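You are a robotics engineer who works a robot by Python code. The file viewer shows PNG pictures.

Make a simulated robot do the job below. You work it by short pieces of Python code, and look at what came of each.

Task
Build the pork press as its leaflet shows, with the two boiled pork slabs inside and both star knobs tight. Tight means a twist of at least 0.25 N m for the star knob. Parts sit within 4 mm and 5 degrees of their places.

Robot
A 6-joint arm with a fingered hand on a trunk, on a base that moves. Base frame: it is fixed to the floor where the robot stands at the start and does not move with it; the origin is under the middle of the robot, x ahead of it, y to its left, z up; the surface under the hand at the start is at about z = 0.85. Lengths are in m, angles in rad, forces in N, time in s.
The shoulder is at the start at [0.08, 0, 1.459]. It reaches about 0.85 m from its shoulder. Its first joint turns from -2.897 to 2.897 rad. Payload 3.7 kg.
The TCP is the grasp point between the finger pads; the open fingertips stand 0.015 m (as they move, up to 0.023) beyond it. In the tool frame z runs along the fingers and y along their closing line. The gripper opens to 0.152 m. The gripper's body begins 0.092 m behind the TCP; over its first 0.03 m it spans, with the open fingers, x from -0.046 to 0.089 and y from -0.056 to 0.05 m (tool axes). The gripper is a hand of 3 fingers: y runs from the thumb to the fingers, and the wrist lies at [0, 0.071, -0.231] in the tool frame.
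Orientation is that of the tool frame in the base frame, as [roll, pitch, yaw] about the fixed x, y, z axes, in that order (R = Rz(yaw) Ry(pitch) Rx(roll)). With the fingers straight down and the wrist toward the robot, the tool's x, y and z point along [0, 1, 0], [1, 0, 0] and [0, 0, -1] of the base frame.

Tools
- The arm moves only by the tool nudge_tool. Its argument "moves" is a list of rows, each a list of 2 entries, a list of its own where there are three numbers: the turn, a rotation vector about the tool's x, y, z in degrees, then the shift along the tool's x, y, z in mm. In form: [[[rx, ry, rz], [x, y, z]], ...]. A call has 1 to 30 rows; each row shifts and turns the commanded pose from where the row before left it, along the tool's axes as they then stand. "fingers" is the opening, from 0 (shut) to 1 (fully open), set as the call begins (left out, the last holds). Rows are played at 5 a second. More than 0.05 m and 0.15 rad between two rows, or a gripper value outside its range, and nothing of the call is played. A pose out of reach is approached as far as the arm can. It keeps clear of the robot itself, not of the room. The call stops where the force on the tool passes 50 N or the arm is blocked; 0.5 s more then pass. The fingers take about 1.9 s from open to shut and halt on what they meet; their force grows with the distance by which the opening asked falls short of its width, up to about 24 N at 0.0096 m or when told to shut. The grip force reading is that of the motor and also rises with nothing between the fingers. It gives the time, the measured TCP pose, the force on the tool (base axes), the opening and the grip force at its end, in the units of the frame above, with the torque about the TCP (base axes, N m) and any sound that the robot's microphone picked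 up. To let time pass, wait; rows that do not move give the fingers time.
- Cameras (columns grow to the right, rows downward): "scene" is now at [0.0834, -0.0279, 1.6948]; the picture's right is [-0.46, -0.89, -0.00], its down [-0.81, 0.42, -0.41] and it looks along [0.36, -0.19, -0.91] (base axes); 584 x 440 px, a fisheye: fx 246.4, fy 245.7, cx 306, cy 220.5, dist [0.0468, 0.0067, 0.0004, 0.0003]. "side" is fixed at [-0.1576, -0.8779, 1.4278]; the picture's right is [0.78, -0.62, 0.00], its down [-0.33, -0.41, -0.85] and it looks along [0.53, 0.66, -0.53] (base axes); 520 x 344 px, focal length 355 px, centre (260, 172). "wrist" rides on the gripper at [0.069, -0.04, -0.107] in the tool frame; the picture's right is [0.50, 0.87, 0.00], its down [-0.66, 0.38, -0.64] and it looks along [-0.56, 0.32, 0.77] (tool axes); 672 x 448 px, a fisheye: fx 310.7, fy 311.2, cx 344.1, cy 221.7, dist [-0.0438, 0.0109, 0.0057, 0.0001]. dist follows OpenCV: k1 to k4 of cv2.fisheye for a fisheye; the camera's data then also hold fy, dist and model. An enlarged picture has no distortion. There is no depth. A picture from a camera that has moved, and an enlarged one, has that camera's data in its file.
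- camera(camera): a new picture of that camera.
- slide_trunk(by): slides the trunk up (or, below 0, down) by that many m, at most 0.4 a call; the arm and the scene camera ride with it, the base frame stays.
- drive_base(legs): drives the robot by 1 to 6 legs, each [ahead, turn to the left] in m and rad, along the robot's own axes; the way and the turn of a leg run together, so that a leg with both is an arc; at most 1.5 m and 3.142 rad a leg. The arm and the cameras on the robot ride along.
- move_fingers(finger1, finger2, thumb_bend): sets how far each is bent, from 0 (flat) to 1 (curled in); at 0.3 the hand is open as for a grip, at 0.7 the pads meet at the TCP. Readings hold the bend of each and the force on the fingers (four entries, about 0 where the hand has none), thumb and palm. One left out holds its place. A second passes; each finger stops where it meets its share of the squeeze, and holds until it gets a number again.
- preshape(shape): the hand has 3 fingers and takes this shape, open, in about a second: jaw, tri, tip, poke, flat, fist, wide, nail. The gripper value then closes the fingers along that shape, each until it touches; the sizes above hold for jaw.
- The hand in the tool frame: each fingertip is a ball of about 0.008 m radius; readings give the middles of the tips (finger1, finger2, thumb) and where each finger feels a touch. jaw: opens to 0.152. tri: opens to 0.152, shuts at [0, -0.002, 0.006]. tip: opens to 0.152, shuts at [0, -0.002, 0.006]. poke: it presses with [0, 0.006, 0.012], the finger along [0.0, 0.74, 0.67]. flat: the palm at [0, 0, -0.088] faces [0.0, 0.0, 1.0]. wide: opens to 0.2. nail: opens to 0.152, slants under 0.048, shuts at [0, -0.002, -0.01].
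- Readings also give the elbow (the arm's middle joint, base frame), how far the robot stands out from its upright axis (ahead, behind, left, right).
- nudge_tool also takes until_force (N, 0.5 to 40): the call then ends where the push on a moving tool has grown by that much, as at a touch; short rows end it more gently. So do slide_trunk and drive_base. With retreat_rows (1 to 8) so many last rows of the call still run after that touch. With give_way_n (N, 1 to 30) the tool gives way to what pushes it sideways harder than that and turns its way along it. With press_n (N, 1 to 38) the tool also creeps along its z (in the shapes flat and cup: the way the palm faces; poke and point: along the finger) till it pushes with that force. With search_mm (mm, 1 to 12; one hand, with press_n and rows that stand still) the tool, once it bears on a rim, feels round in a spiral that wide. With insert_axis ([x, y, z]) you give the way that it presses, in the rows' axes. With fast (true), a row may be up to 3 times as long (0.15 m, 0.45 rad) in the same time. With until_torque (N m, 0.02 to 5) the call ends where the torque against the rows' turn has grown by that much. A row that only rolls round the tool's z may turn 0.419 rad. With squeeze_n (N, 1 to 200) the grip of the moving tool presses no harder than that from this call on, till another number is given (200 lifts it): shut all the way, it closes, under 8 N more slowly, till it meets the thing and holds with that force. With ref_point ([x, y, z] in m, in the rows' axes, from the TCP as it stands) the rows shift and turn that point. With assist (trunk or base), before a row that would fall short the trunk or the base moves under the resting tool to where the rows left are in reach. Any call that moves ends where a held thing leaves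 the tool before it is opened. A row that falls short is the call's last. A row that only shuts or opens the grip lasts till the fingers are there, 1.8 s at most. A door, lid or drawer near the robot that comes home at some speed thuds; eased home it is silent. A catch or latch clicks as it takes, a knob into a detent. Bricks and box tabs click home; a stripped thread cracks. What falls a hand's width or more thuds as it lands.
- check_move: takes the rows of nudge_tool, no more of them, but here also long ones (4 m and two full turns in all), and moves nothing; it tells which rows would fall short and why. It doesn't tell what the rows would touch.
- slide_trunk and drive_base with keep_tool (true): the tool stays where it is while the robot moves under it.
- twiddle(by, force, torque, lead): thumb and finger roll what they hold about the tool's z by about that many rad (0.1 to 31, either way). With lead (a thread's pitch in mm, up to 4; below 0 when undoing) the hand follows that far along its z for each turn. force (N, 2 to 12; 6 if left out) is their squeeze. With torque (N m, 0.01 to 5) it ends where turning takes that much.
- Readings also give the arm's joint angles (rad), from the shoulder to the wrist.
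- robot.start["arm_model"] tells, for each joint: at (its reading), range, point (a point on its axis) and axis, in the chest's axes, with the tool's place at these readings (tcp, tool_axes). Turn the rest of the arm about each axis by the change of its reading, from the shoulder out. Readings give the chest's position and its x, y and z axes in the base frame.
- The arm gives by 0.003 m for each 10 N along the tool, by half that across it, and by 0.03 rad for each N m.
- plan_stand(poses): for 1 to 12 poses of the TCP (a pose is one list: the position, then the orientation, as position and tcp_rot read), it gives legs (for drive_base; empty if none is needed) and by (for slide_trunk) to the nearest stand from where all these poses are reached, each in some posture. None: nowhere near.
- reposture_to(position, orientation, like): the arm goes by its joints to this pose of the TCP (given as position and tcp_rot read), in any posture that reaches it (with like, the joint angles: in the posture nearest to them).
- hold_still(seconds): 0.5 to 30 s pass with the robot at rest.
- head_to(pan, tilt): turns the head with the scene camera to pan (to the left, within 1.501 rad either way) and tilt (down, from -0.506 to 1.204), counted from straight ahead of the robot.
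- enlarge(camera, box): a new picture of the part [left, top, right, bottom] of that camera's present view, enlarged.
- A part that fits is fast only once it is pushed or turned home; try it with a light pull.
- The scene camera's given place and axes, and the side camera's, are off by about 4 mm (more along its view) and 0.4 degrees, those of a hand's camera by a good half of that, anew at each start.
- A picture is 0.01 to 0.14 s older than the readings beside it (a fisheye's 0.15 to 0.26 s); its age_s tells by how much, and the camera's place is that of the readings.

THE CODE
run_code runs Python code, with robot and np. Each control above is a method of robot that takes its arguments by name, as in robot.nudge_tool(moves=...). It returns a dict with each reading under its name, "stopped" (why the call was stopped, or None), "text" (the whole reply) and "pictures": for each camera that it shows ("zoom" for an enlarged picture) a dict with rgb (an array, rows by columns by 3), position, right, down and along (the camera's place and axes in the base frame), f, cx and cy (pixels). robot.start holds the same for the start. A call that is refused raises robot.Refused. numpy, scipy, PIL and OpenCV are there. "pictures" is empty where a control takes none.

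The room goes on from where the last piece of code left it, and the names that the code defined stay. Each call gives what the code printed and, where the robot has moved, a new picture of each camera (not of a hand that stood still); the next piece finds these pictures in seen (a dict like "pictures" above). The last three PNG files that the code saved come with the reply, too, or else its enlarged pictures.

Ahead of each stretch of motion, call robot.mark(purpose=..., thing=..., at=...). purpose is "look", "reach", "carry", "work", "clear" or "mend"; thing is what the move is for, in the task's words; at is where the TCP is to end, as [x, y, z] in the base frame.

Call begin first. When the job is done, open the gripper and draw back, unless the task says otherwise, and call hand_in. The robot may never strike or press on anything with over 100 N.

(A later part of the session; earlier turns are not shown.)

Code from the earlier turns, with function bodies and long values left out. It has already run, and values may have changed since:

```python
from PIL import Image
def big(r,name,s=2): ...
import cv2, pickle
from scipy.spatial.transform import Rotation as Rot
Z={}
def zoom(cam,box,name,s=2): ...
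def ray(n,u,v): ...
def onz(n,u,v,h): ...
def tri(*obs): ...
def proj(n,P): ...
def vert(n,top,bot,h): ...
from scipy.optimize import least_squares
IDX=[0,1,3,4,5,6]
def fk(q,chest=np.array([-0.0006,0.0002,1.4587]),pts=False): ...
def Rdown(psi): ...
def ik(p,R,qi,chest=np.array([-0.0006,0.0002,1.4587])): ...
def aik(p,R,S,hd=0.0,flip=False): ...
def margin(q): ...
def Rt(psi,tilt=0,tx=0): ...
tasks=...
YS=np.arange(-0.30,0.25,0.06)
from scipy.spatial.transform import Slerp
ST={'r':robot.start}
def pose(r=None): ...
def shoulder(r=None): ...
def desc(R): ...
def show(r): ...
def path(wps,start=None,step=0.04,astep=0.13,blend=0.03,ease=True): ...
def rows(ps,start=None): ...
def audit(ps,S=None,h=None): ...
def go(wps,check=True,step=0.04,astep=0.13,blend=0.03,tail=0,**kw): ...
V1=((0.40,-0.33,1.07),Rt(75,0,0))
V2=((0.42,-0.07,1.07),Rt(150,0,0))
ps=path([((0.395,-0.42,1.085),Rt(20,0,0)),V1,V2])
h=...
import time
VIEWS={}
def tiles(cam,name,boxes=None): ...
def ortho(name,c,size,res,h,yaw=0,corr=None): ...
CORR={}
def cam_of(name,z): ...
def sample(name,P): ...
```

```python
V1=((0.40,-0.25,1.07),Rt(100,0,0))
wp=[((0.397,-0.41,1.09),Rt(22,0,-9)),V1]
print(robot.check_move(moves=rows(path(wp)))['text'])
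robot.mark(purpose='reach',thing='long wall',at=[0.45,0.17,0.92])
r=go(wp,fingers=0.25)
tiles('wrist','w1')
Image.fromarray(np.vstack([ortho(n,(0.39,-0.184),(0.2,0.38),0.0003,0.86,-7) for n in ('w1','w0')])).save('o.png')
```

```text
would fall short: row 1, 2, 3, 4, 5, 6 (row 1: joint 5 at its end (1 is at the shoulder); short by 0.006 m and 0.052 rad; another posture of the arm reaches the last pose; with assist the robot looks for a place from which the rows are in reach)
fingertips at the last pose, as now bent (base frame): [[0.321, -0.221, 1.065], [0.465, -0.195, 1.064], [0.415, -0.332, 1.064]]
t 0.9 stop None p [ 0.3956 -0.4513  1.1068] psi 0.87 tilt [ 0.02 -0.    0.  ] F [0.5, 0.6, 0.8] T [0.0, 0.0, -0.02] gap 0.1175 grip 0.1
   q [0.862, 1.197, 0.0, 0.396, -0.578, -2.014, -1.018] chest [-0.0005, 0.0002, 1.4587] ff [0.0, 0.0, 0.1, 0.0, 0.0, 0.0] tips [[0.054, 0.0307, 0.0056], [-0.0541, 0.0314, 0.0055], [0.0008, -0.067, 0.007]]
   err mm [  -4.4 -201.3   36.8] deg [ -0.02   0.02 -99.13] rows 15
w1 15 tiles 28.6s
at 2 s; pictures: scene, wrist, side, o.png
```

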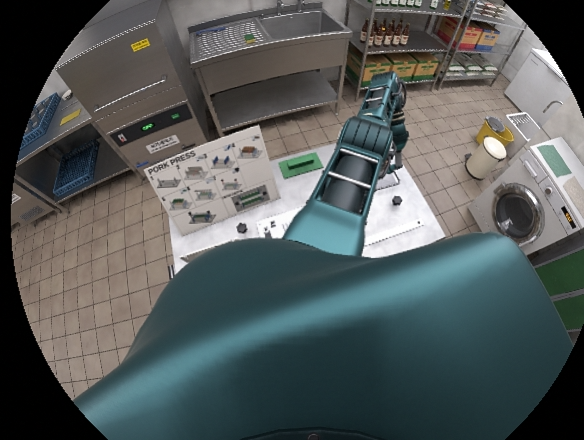

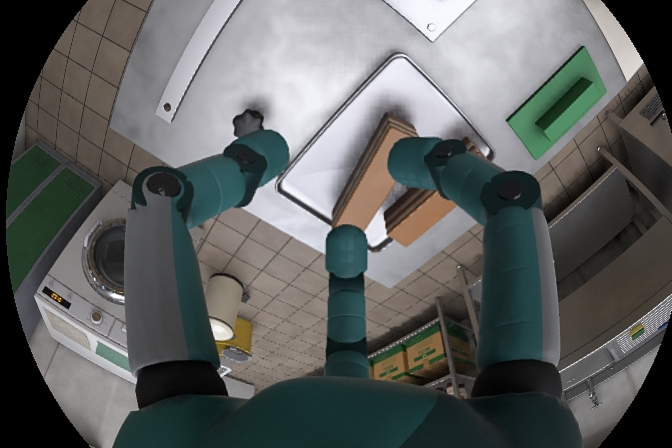

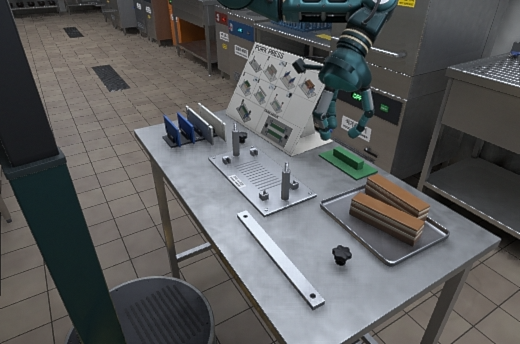

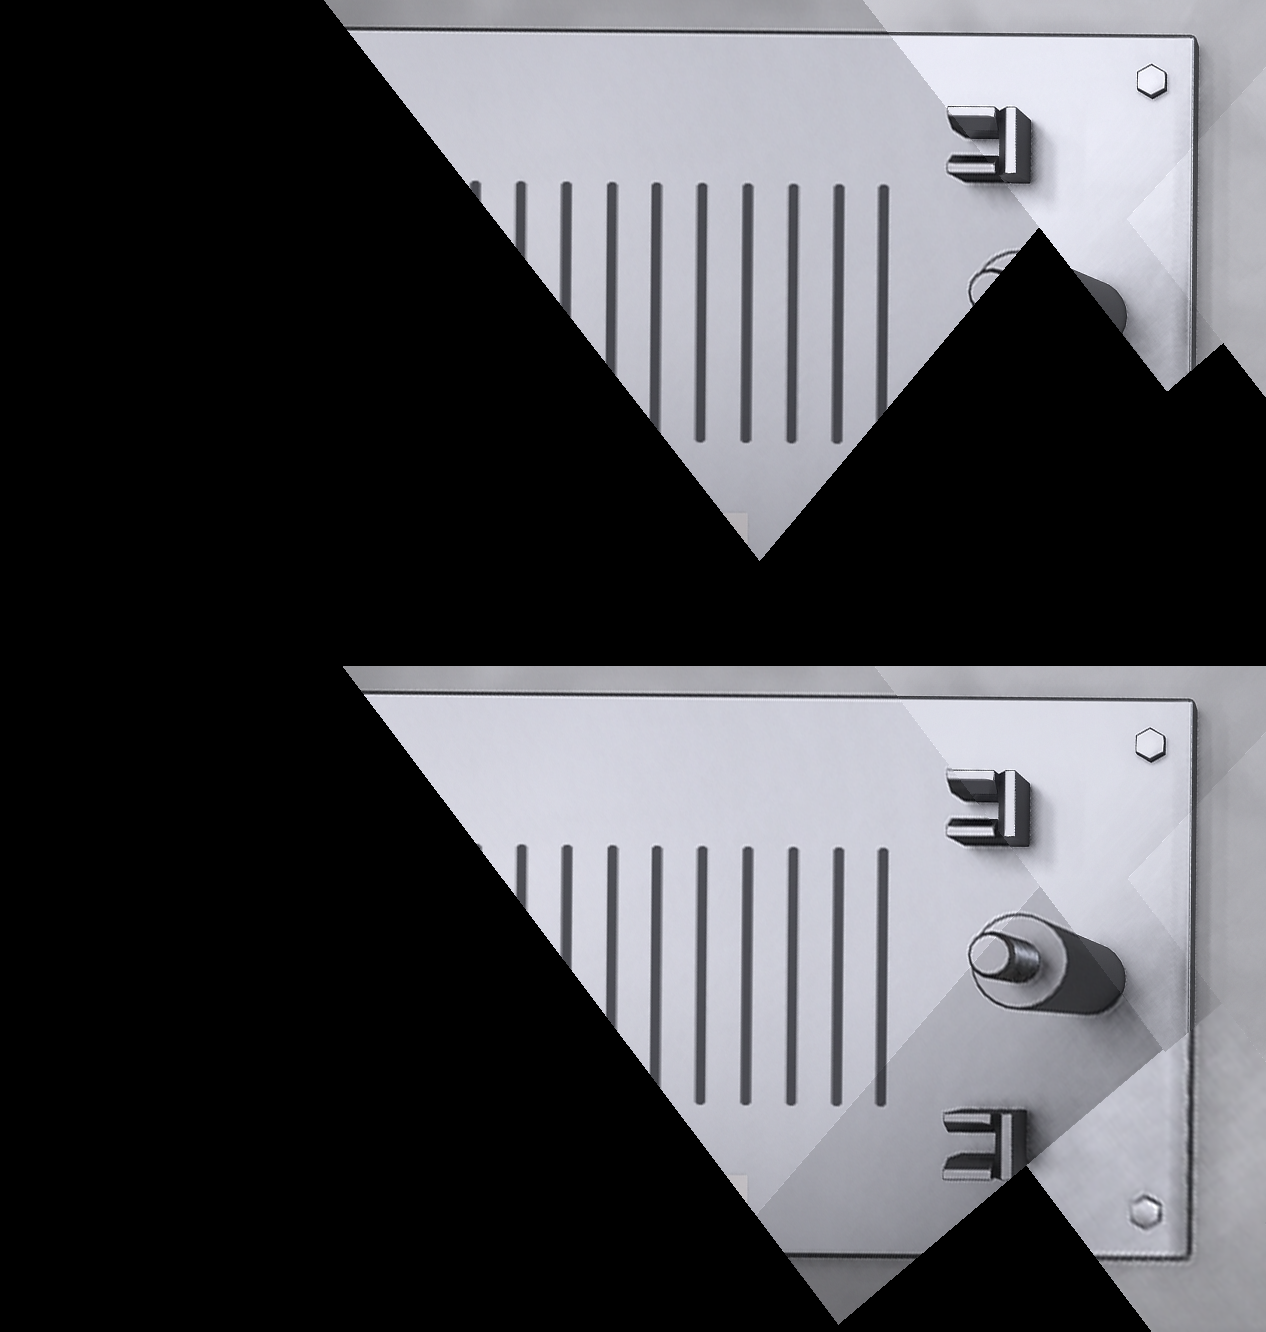

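```python
print(r['text'])
def chk(wps,**k):
    t=robot.check_move(moves=rows(path(wps,**k)))['text']; return t
def go(wps,step=0.04,astep=0.13,blend=0.03,tail=0,force=False,start=None,**kw):
    ps=path(wps,step=step,astep=astep,blend=blend,start=start); rw=rows(ps,start)+[[[0,0,0],[0,0,0]]]*tail
    t=robot.check_move(moves=rw)['text']
    if 'fall short' in t.split('\n')[0] and t.startswith('would') and not force:
        audit(ps); raise RuntimeError(t)
    r=show(robot.nudge_tool(moves=rw,**kw)); p,R=pose()
    print('   err mm',((p-ps[-1][0])*1000).round(1),'deg',np.degrees(Rot.from_matrix(R@ps[-1][1].T).as_rotvec()).round(2),'rows',len(rw)); return r
show(robot.camera(camera='side')) if 0 else None
for w1 in [((0.40,-0.45,1.075),Rt(22,0,-5)),((0.405,-0.455,1.08),Rt(22,0,-3)),((0.41,-0.45,1.08),Rt(25,0,-6))]:
    wp=[w1,((0.405,-0.39,1.07),Rt(55,0,0)),V1]
    print(chk(wp)); audit(path(wp)[:7])
zoom('side',[290,60,390,150],'hand')
```

```text
clock: 0.9
position: [0.3956, -0.4513, 1.1068]
tcp_rot: [3.142, 0.0, 1.586]
ft_force: [0.5, 0.6, 0.8]
ft_torque: [0.0, 0.0, -0.02]
finger_gap: 0.1175
grasp_force: 0.1
shape: jaw
bend: [0.42, 0.42, 0.37]
finger forces: [0.0, 0.0, 0.1, 0.0, 0.0, 0.0]
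fingertips: [[0.054, 0.0307, 0.0056], [-0.0541, 0.0314, 0.0055], [0.0008, -0.067, 0.007]]
joint angles: [0.862, 1.197, 0.0, 0.396, -0.578, -2.014, -1.018]
elbow: [0.2953, -0.2498, 1.3677]
out of reach, approached as far as the arm can: row 1 (row 1: joint 5 at its end (1 is at the shoulder); short by 0.006 m and 0.052 rad)
joints allow a turn about the tool's z of: [0.0, 0.0]
trunk travel left (down, up): [-0.819, 0.021]
robot x, y, heading: [-0.0011, -0.0001, -0.001]
stands out: [0.527, 0.268, 0.304, 0.529]
chest position: [-0.0005, 0.0002, 1.4587]
chest axes: [[1.0, 0.0, 0.0], [0.0, 1.0, 0.0001], [0.0, -0.0001, 1.0]]
head pan, tilt: [-0.476, 1.15]
every row is in reach
fingertips at the last pose, as now bent (base frame): [[0.374, -0.24, 1.064], [0.421, -0.232, 1.065], [0.405, -0.28, 1.064]]
[ 0.396 -0.451  1.102] 4 [ 0.86  1.15  0.48 -0.6  -2.01 -1.09] -0.00
[ 0.398 -0.451  1.091] 11 [ 0.86  1.07  0.63 -0.62 -1.98 -1.23] 0.02
[ 0.399 -0.45   1.081] 18 [ 0.86  1.01  0.74 -0.62 -1.94 -1.35] 0.07
[ 0.4   -0.443  1.075] 25 [ 0.85  0.94  0.86 -0.64 -1.91 -1.48] 0.09
[ 0.402 -0.431  1.073] 32 [ 0.82  0.87  0.99 -0.67 -1.91 -1.6 ] 0.10
[ 0.403 -0.418  1.072] 39 [ 0.8   0.81  1.11 -0.7  -1.89 -1.72] 0.11
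[ 0.404 -0.405  1.071] 46 [ 0.77  0.75  1.22 -0.71 -1.87 -1.83] 0.14
every row is in reach
fingertips at the last pose, as now bent (base frame): [[0.374, -0.24, 1.064], [0.421, -0.232, 1.065], [0.405, -0.28, 1.064]]
[ 0.397 -0.452  1.102] 4 [ 0.86  1.17  0.44 -0.59 -1.99 -1.08] 0.02
[ 0.4   -0.453  1.093] 11 [ 0.85  1.11  0.54 -0.62 -1.95 -1.2 ] 0.05
[ 0.403 -0.454  1.085] 18 [ 0.85  1.06  0.63 -0.64 -1.91 -1.32] 0.10
[ 0.405 -0.447  1.079] 26 [ 0.84  0.98  0.77 -0.66 -1.89 -1.45] 0.12
[ 0.405 -0.434  1.077] 33 [ 0.81  0.9   0.94 -0.69 -1.9  -1.59] 0.11
[ 0.405 -0.42   1.075] 40 [ 0.79  0.82  1.09 -0.71 -1.89 -1.72] 0.12
[ 0.405 -0.406  1.073] 47 [ 0.76  0.76  1.21 -0.72 -1.87 -1.84] 0.14
every row is in reach
fingertips at the last pose, as now bent (base frame): [[0.374, -0.24, 1.064], [0.421, -0.232, 1.064], [0.405, -0.28, 1.064]]
[ 0.398 -0.451  1.103] 4 [ 0.86  1.16  0.47 -0.59 -2.01 -1.09] 0.00
[ 0.402 -0.451  1.095] 11 [ 0.86  1.09  0.6  -0.61 -1.98 -1.22] 0.03
[ 0.406 -0.45   1.087] 18 [ 0.86  1.04  0.69 -0.61 -1.93 -1.34] 0.07
[ 0.409 -0.447  1.081] 25 [ 0.85  0.98  0.79 -0.62 -1.9  -1.46] 0.11
[ 0.409 -0.435  1.078] 32 [ 0.83  0.91  0.94 -0.65 -1.89 -1.59] 0.12
[ 0.408 -0.421  1.075] 39 [ 0.8   0.83  1.08 -0.68 -1.89 -1.71] 0.12
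[ 0.406 -0.407  1.073] 46 [ 0.77  0.76  1.2  -0.7  -1.87 -1.83] 0.14
hand (344, 520, 3) 1358.3 -45.8 428.1
at 2 s; pictures: scene, wrist, side, hand.png
```

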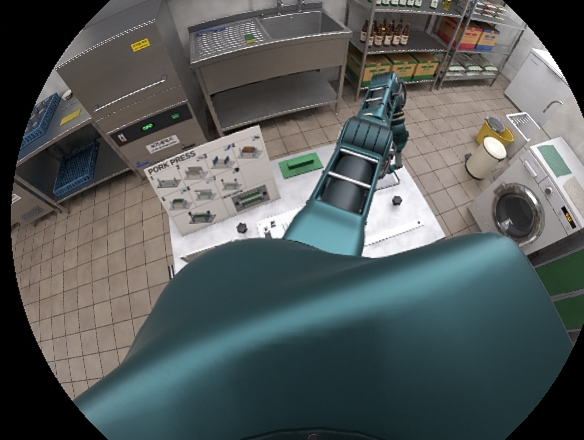

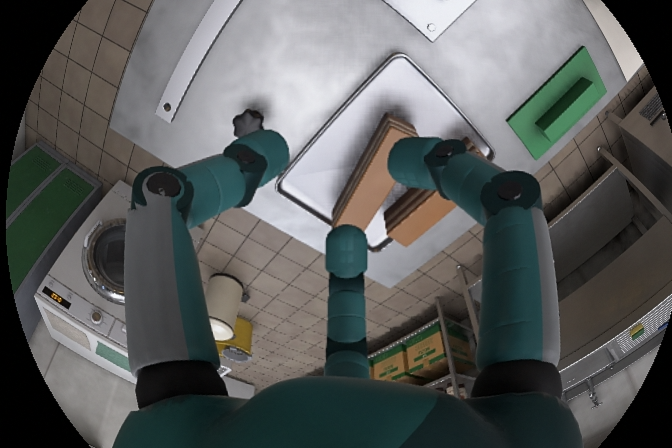

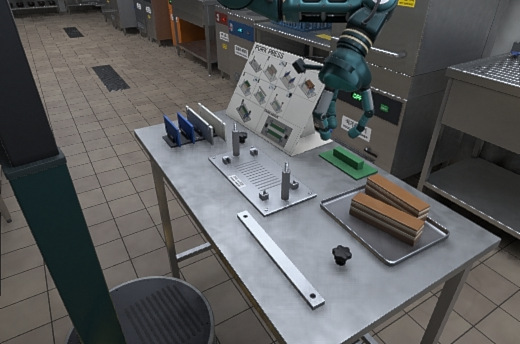

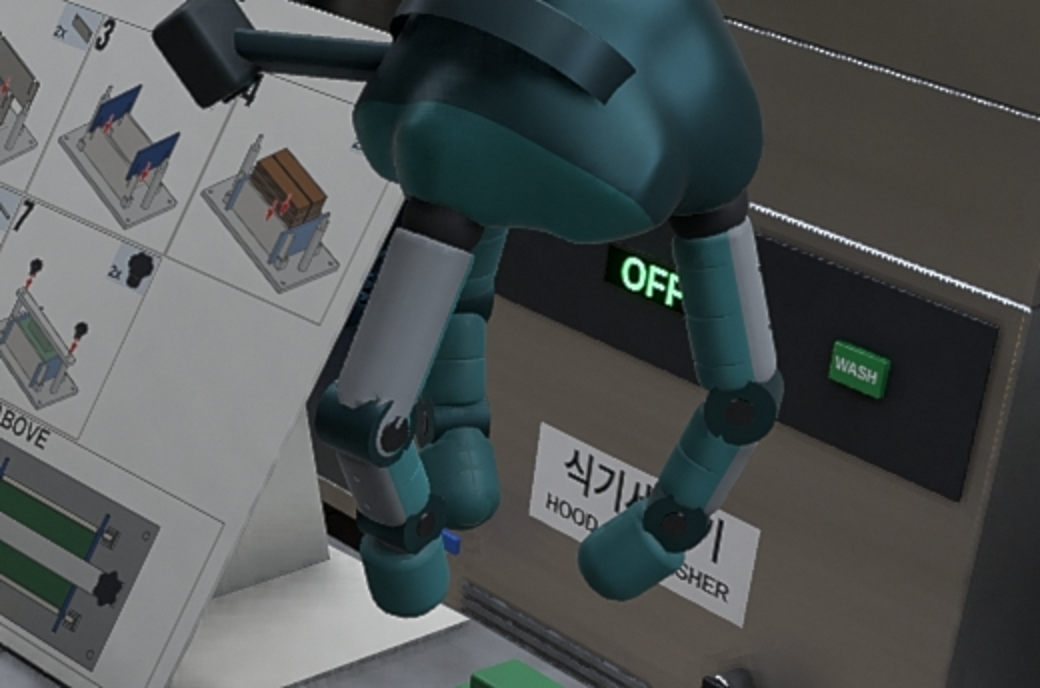

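```python
wp=[((0.405,-0.455,1.08),Rt(22,0,-3)),((0.405,-0.39,1.07),Rt(55,0,0)),V1]
robot.mark(purpose='reach',thing='long wall',at=[0.45,0.17,0.92])
r=go(wp)
tiles('wrist','w2')
Image.fromarray(np.vstack([ortho(n,(0.39,-0.184),(0.2,0.38),0.0003,0.86,-7) for n in ('w2','w0')])).save('o.png')
```

```text
t 5.6 stop None p [ 0.3983 -0.2502  1.0707] psi 100.17 tilt [ 0.09 -0.4  -0.  ] F [0.4, -0.2, -0.1] T [0.0, 0.03, -0.01] gap 0.0373 grip 0.2
   q [0.536, 0.319, 0.0, 2.014, -0.517, -1.794, -2.539] chest [-0.0006, 0.0001, 1.4587] ff [0.0, 0.0, 0.0, 0.0, 0.0, 0.0] tips [[0.023, 0.0131, 0.006], [-0.0234, 0.0129, 0.006], [0.0001, -0.0265, 0.0065]]
   err mm [-1.7 -0.2  0.7] deg [-0.02 -0.41  0.17] rows 15
w2 15 tiles 29.3s
at 6 s; pictures: scene, wrist, side, o.png
```

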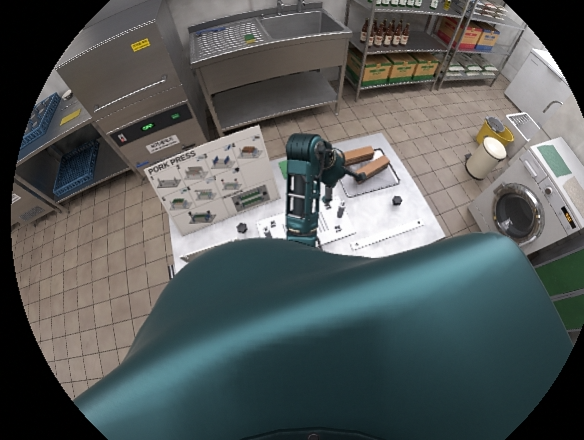

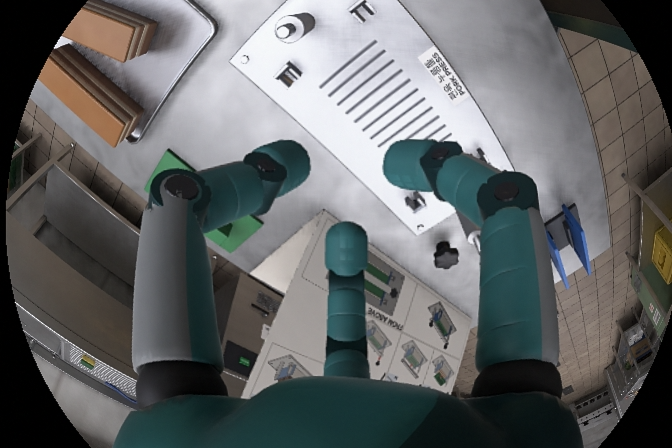

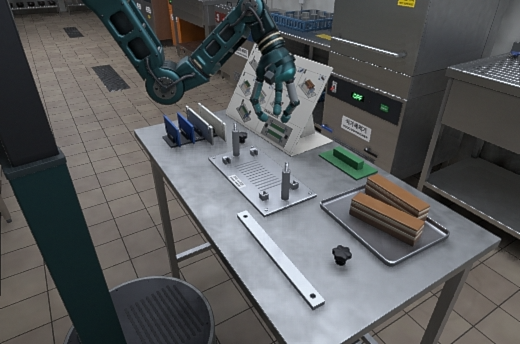

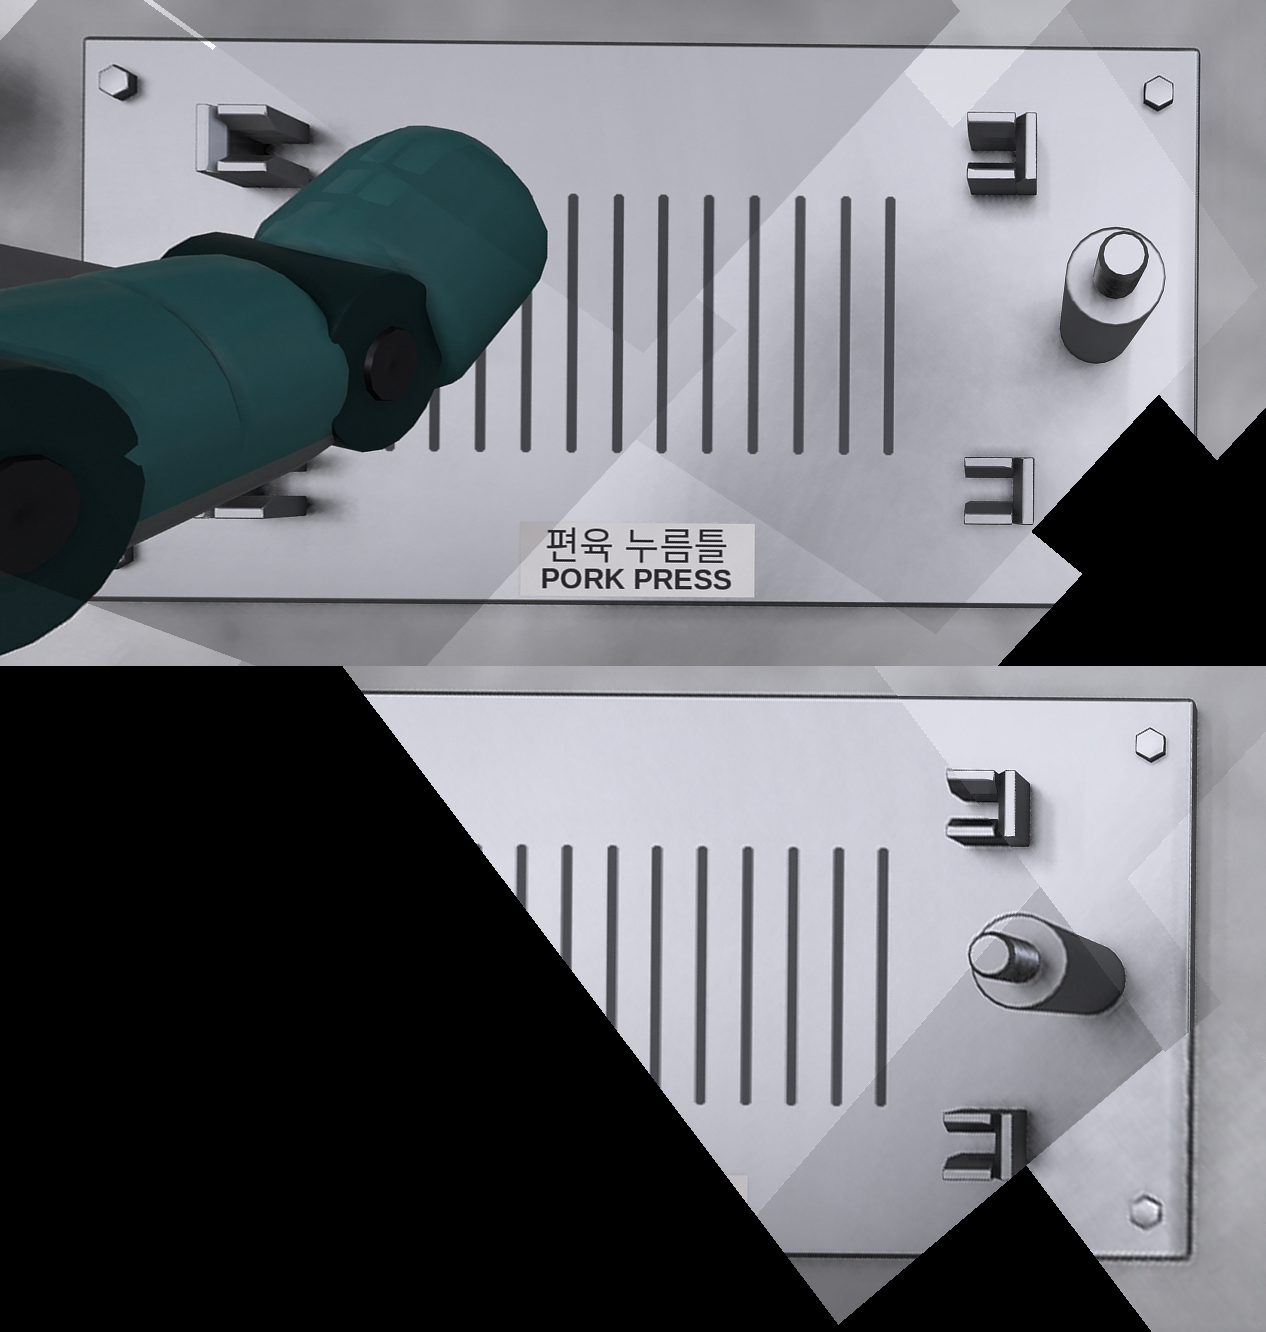

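```python
tiles('scene','h2',[[x,y,x+70,y+70] for x,y in [(165,205),(220,190),(270,190),(325,190),(380,180),(335,135),(265,140)]])
V2=((0.42,-0.07,1.06),Rt(150,0,0))
r=go([V2])
tiles('wrist','w3')
Image.fromarray(ortho('w3',(0.40,0.04),(0.3,0.56),0.0004,0.86,-7)).save('o.png')
```

```text
h2 7 tiles 10.2s
t 7.7 stop None p [ 0.4221 -0.0682  1.0601] psi 149.68 tilt [-0.03  0.06 -0.  ] F [-0.3, 1.0, -0.2] T [-0.04, 0.03, 0.01] gap 0.0373 grip 0.0
   q [0.115, 0.124, 0.0, 2.257, -0.265, -1.721, -2.857] chest [-0.0003, 0.0005, 1.4587] ff [0.1, 0.0, 0.0, 0.0, 0.1, 0.0] tips [[0.023, 0.0131, 0.006], [-0.0234, 0.0129, 0.006], [0.0001, -0.0265, 0.0065]]
   err mm [2.1 1.8 0.1] deg [-0.03  0.06 -0.32] rows 8
w3 15 tiles 26.1s
at 8 s; pictures: scene, wrist, side, o.png
```

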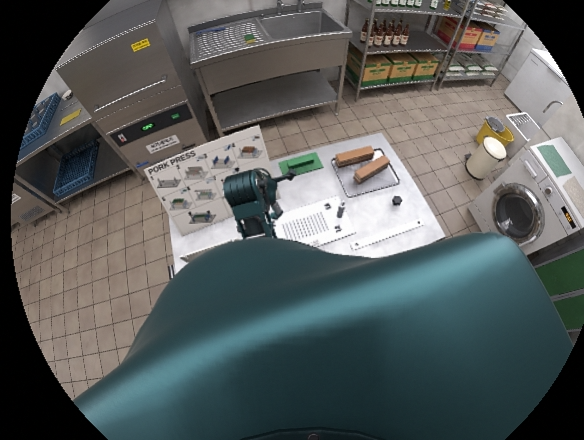

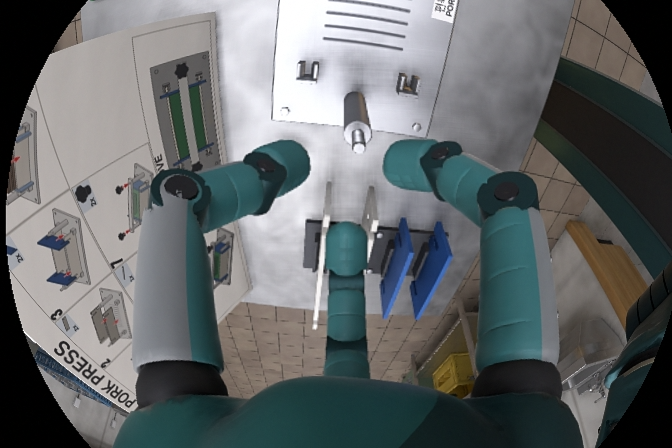

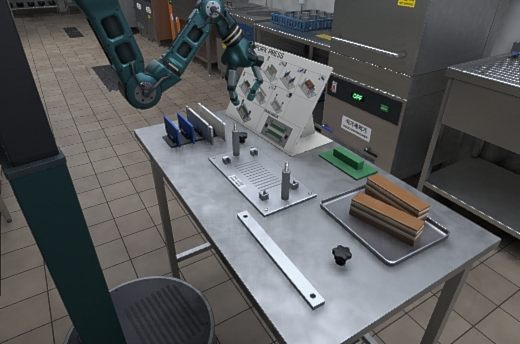

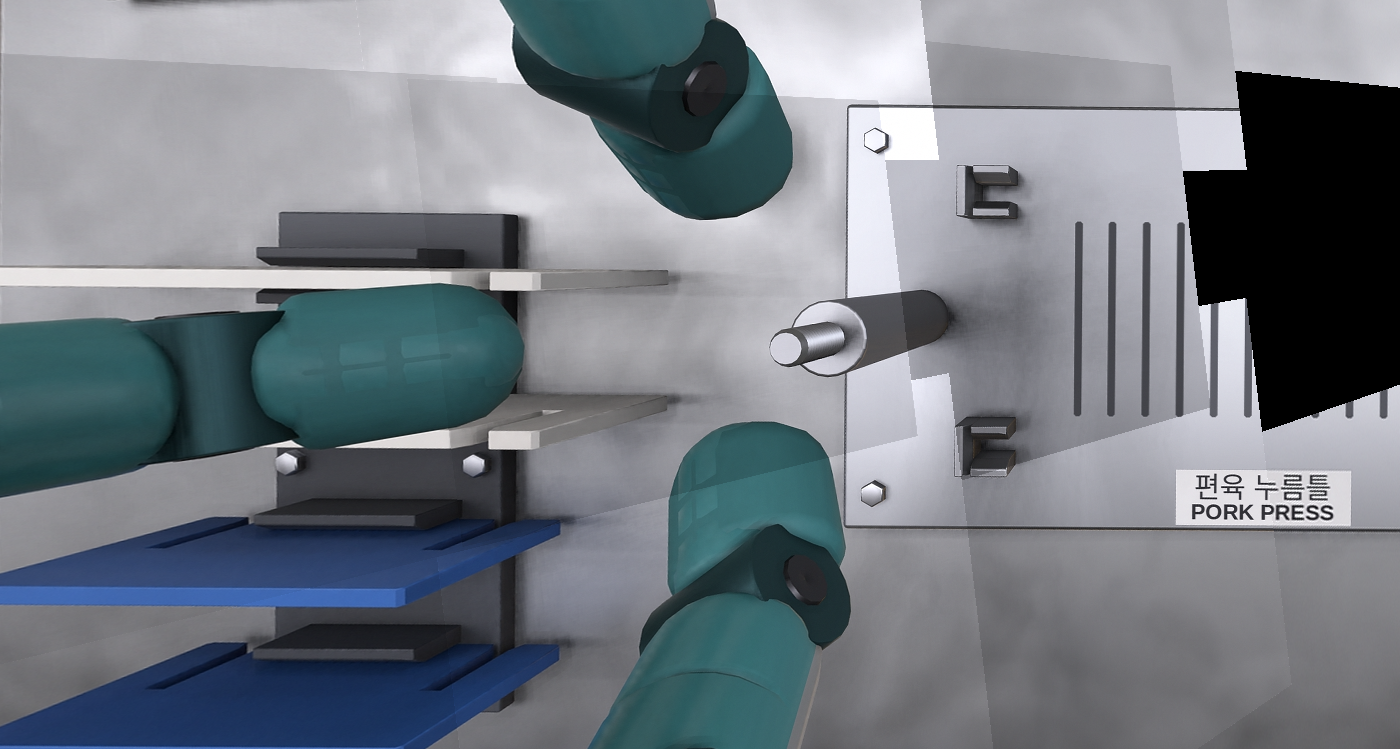

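```python
def addtile(name,box):
    z=dict(robot.enlarge(camera=VIEWS[name]['cam'],box=box)['pictures']['zoom']); z['s']=1; VIEWS[name]['tiles'].append(z)
for b in ([200,0,480,40],[100,0,580,40],[270,270,400,400]): addtile('w3',b)
tiles('scene','h3',[[x,y,x+70,y+70] for x,y in [(270,190),(325,190),(380,180),(335,135),(265,140)]])
BC=np.array([0.393,-0.185]); BY=-7.5; ZB=0.86
def B(u,v,z=None,c=None,yaw=None):
    c=BC if c is None else c; a=np.radians(BY if yaw is None else yaw)
    return np.array([c[0]+u*np.cos(a)-v*np.sin(a),c[1]+u*np.sin(a)+v*np.cos(a),ZB if z is None else z])
def patch(name,P,size=0.03,res=0.0001,yaw=None):
    return ortho(name,P[:2],(size,size),res,P[2],BY if yaw is None else yaw)
Image.fromarray(np.vstack([np.hstack([ortho(n,BC,(0.2,0.38),0.0005,0.86,BY) for n in ns]) for ns in (('w3','w2'),('h3','s0'))])).save('o.png')
SL=np.array([0.410,-0.048,0.973]); SR=np.array([0.375,-0.322,0.973])
Image.fromarray(np.vstack([np.hstack([patch(n,P) for n in ('w0','w2','w3','s0','h2')]) for P in (SL,SR)])).save('o2.png')
```

```text
h3 5 tiles 6.8s
at 8 s; pictures: o.png, o2.png
```

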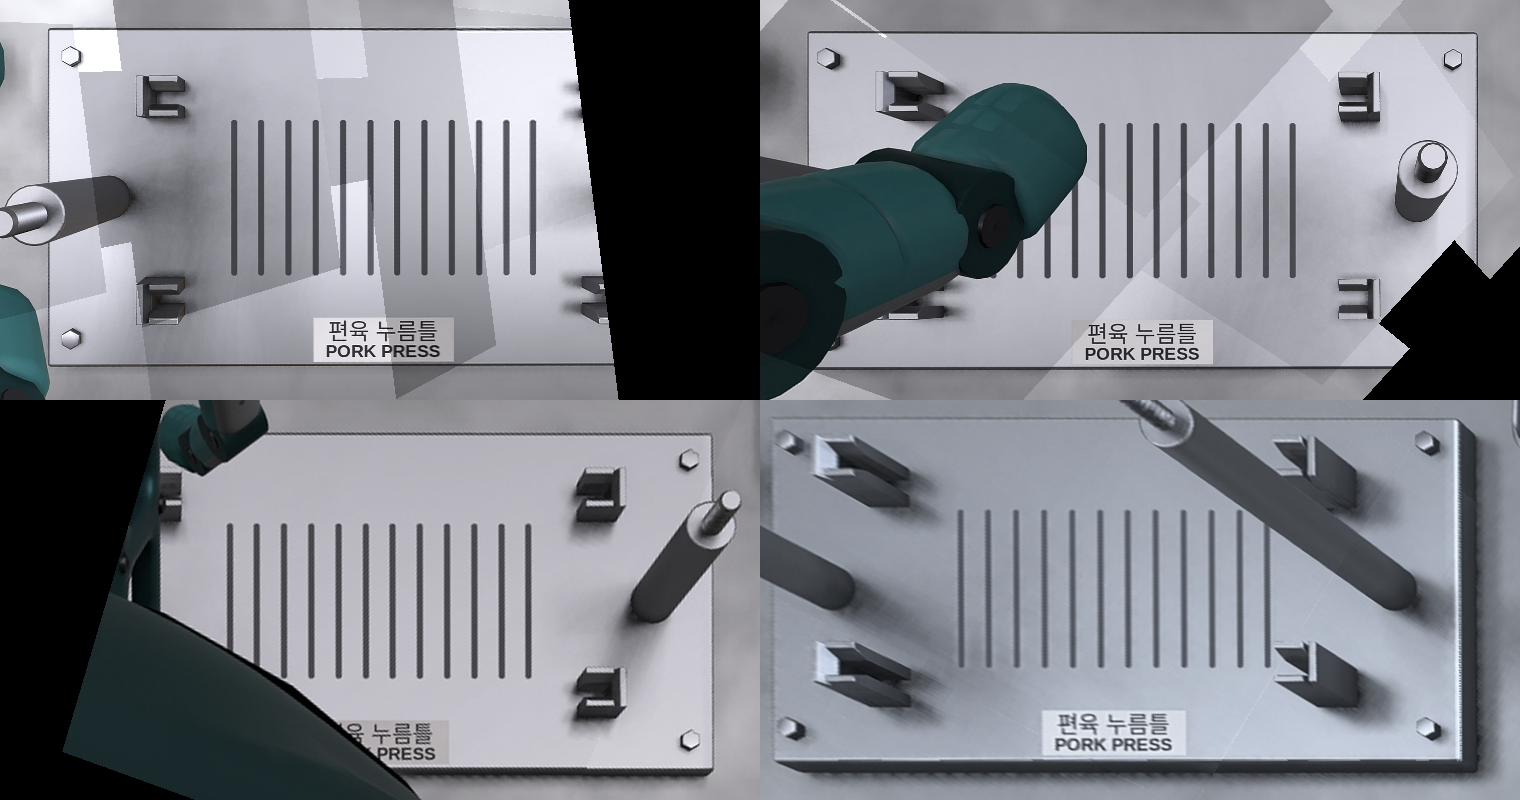

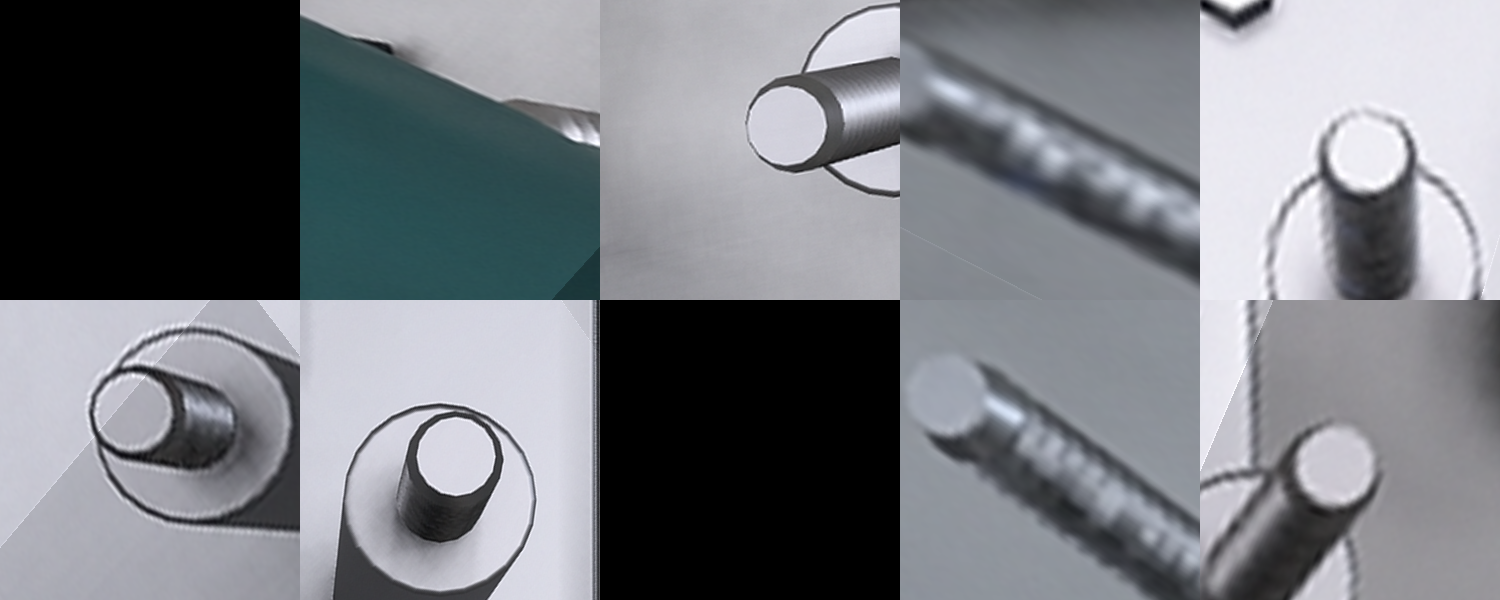

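```python
OBS={}
def addobs(view,feat,P):
    p,R=cam_of(view,VIEWS[view]['tiles'][0]); d=R.T@(np.array(P)-p); OBS[(view,feat)]=d/np.linalg.norm(d)
def pix2P(c,size,res,h,yaw,u,v):
    if np.isscalar(size): size=(size,size)
    n=int(size[1]/res); m=int(size[0]/res); a=np.radians(yaw); ex=np.array([np.cos(a),np.sin(a),0]); ey=np.array([-np.sin(a),np.cos(a),0])
    return np.array([c[0],c[1],h])+(m/2-v)*res*ex+(n/2-u)*res*ey
def groove_t(sg,res=0.0001,n=80):
    U,V=np.meshgrid(np.arange(n)+.5-n/2,np.arange(n)+.5-n/2); V=V*sg
    d=np.where(V>0,np.abs(U),np.hypot(U,V))*res
    return cv2.GaussianBlur((d>0.0015).astype(np.float32),(0,0),2)
GP=dict(hu=0.0372,pitch=0.01365)
def find_grooves(view,off=(0,0),thr=0.9,size=0.017):
    n=0
    for i in range(12):
        for sg in (1,-1):
            P=B(sg*GP['hu']+off[0],(i-5.5)*GP['pitch']+off[1]); im=patch(view,P,size).astype(np.float32)
            if (im.sum(2)==0).any() or np.abs(im[...,0]-im[...,1]).mean()>14: continue
            m=cv2.matchTemplate(im.mean(2),groove_t(sg),cv2.TM_CCOEFF_NORMED); _,mx,_,(x,y)=cv2.minMaxLoc(m)
            if mx>thr and 0<x<m.shape[1]-1 and 0<y<m.shape[0]-1:
                addobs(view,('g',i,sg),pix2P(P,size,0.0001,P[2],BY,x+40,y+40)); n+=1
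    return n
for v,o in (('w0',(0.002,0)),('w2',(0,0)),('w3',(0,0)),('h3',(0,0)),('s0',(0.006,0.0135))): print(v,find_grooves(v,o))
for v,f,P,u,w in [('w3','SL',SL,187,125),('h2','SL',SL,167,152),('w0','SR',SR,133,112),('w2','SR',SR,156,155),('s0','SR',SR,46,94),('h2','SR',SR,135,168)]:
    addobs(v,f,pix2P(P,0.03,0.0001,P[2],BY,u,w))
p,d=ray('baseL',424,62); addobs('s0','SL',p+d)
FE={'SL':SL.copy(),'SR':SR.copy()}
PRI={'wrist':(0.0025,0.004),'side':(0.005,0.007),'scene':(0.005,0.007)}
def bundle(verbose=True):
    global BC,BY,ZB
    views=sorted(set(v for v,f in OBS)); feats=sorted(set(f for v,f in OBS if not isinstance(f,tuple)))
    keys=['wrist','side','scene']+['@'+v for v in views if VIEWS[v]['cam']!='side']
    x0=np.r_[BC,BY,ZB,GP['hu'],GP['pitch'],np.concatenate([CORR.get(k,np.zeros(6)) for k in keys]),np.concatenate([FE[f] for f in feats])]
    items=list(OBS.items())
    def setx(x):
        global BC,BY,ZB
        BC=x[:2].copy();BY=x[2];ZB=x[3];GP['hu']=x[4];GP['pitch']=x[5]
        for i,k in enumerate(keys): CORR[k]=x[6+6*i:12+6*i].copy()
        o=6+6*len(keys)
        for i,f in enumerate(feats): FE[f]=x[o+3*i:o+3*i+3].copy()
    def fp(f): return B(f[2]*GP['hu'],(f[1]-5.5)*GP['pitch']) if isinstance(f,tuple) else FE[f]
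    def res(x,raw=False):
        setx(x); cams={v:cam_of(v,VIEWS[v]['tiles'][0]) for v in views}; out=[]
        for (v,f),d in items:
            p,R=cams[v]; q=R.T@(fp(f)-p); e=np.cross(q,d)
            out.append(e if raw else e/(0.00015 if VIEWS[v]['cam']=='wrist' else 0.0003))
        if raw: return out
        for k in keys:
            a,b=PRI.get(k,(0.0004,0.001)); out.append(CORR[k]/np.r_[[a]*3,[b]*3])
        return np.concatenate(out)
    s=least_squares(res,x0,x_scale='jac',loss='soft_l1',f_scale=3); e=res(s.x,True)
    if verbose:
        sd=np.sqrt(np.diag(np.linalg.inv(s.jac.T@s.jac)))
        print('plate',BC,BY,ZB,GP,'sd',sd[:4])
        for k in keys: print(k,(CORR[k][:3]*1000).round(1),np.degrees(CORR[k][3:]).round(2))
        for f in feats: print(f,FE[f],loc(FE[f]),[(v,round(np.linalg.norm(x)*1000,2)) for ((v,ff),_),x in zip(items,e) if ff==f])
        for v in views: print(v,'rms',np.sqrt(np.mean([x@x for ((vv,ff),_),x in zip(items,e) if vv==v]))*1000)
def loc(P):
    a=np.radians(BY); d=np.array(P[:2])-BC; return np.array([d[0]*np.cos(a)+d[1]*np.sin(a),-d[0]*np.sin(a)+d[1]*np.cos(a),P[2]-ZB])*1000
bundle()
```

```text
w0 12
w2 19
w3 24
h3 20
s0 22
plate [ 0.3958 -0.1859] -7.398663267396166 0.8575681976013094 {'hu': np.float64(0.03765171400430132), 'pitch': np.float64(0.013695805312916733)} sd [0.0005 0.0005 0.14   0.0026]
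wrist [-1.9  1.8  2. ] [ 0.16  0.04 -0.11]
side [1.2 2.6 0.4] [-0.34  0.18 -0.04]
scene [-1.9  0.4 -3.8] [ 0.18  0.07 -0.16]
@h2 [-0.1 -0.   0. ] [ 0.01 -0.02 -0.02]
@h3 [ 0.1  0.  -0. ] [-0.    0.02  0.02]
@w0 [-0.1  0.1 -0.1] [ 0.02  0.04 -0.03]
@w2 [0.1 0.3 0.1] [-0.04 -0.03  0.01]
@w3 [ 0.  -0.4  0.1] [ 0.02 -0.    0.02]
SL [ 0.4137 -0.0489  0.9695] [  0.0872 138.1194 111.8881] [('w3', np.float64(0.03)), ('h2', np.float64(0.1)), ('s0', np.float64(0.09))]
SR [ 0.3782 -0.3227  0.9699] [   0.1829 -137.915   112.3268] [('w0', np.float64(0.02)), ('w2', np.float64(0.05)), ('s0', np.float64(0.04)), ('h2', np.float64(0.12))]
h2 rms 0.11206592335625343
h3 rms 0.11746576869116573
s0 rms 0.07848443419055749
w0 rms 0.10482513962695633
w2 rms 0.11168169024334827
w3 rms 0.10929647570294589
at 8 s; pictures: none, as the robot has not moved
```

```python
from PIL import ImageDraw
def grid(im,size,res,stepmm=5,c0=(0,0),lab=True):
    im=Image.fromarray(im); d=ImageDraw.Draw(im); W,H=im.size
    for k in range(-2000,2001,stepmm):
        x=W/2-(k-c0[1])/1000/res; y=H/2-(k-c0[0])/1000/res
        if 0<x<W: d.line([x,0,x,8],fill=(255,0,0)); d.text((x-8,10),str(k),fill=(255,255,0))
        if 0<y<H: d.line([0,y,8,y],fill=(255,0,0)); d.text((10,y-5),str(k),fill=(255,255,0))
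    return np.array(im)
def lp(view,u,v,h,size=(0.04,0.04),res=0.0001,st=5):
    return grid(ortho(view,B(u/1000,v/1000),size,res,ZB+h/1000,BY),size,res,st,(u,v))
Image.fromarray(np.vstack([np.hstack([lp('w3',50,110,16),lp('w2',50,110,16),lp('w2',50,-110,16),lp('w0',50,-110,16)]),np.hstack([lp('w3',-50,110,16),lp('s0',-50,110,16),lp('w2',-50,-110,16),lp('s0',-50,-110,16)])])).save('o.png')
Image.fromarray(np.vstack([lp(v,-55,355,62,(0.19,0.3),0.00025,10) for v in ('w3','s0')])).save('o2.png')
```

```text
at 8 s; pictures: o.png, o2.png
```

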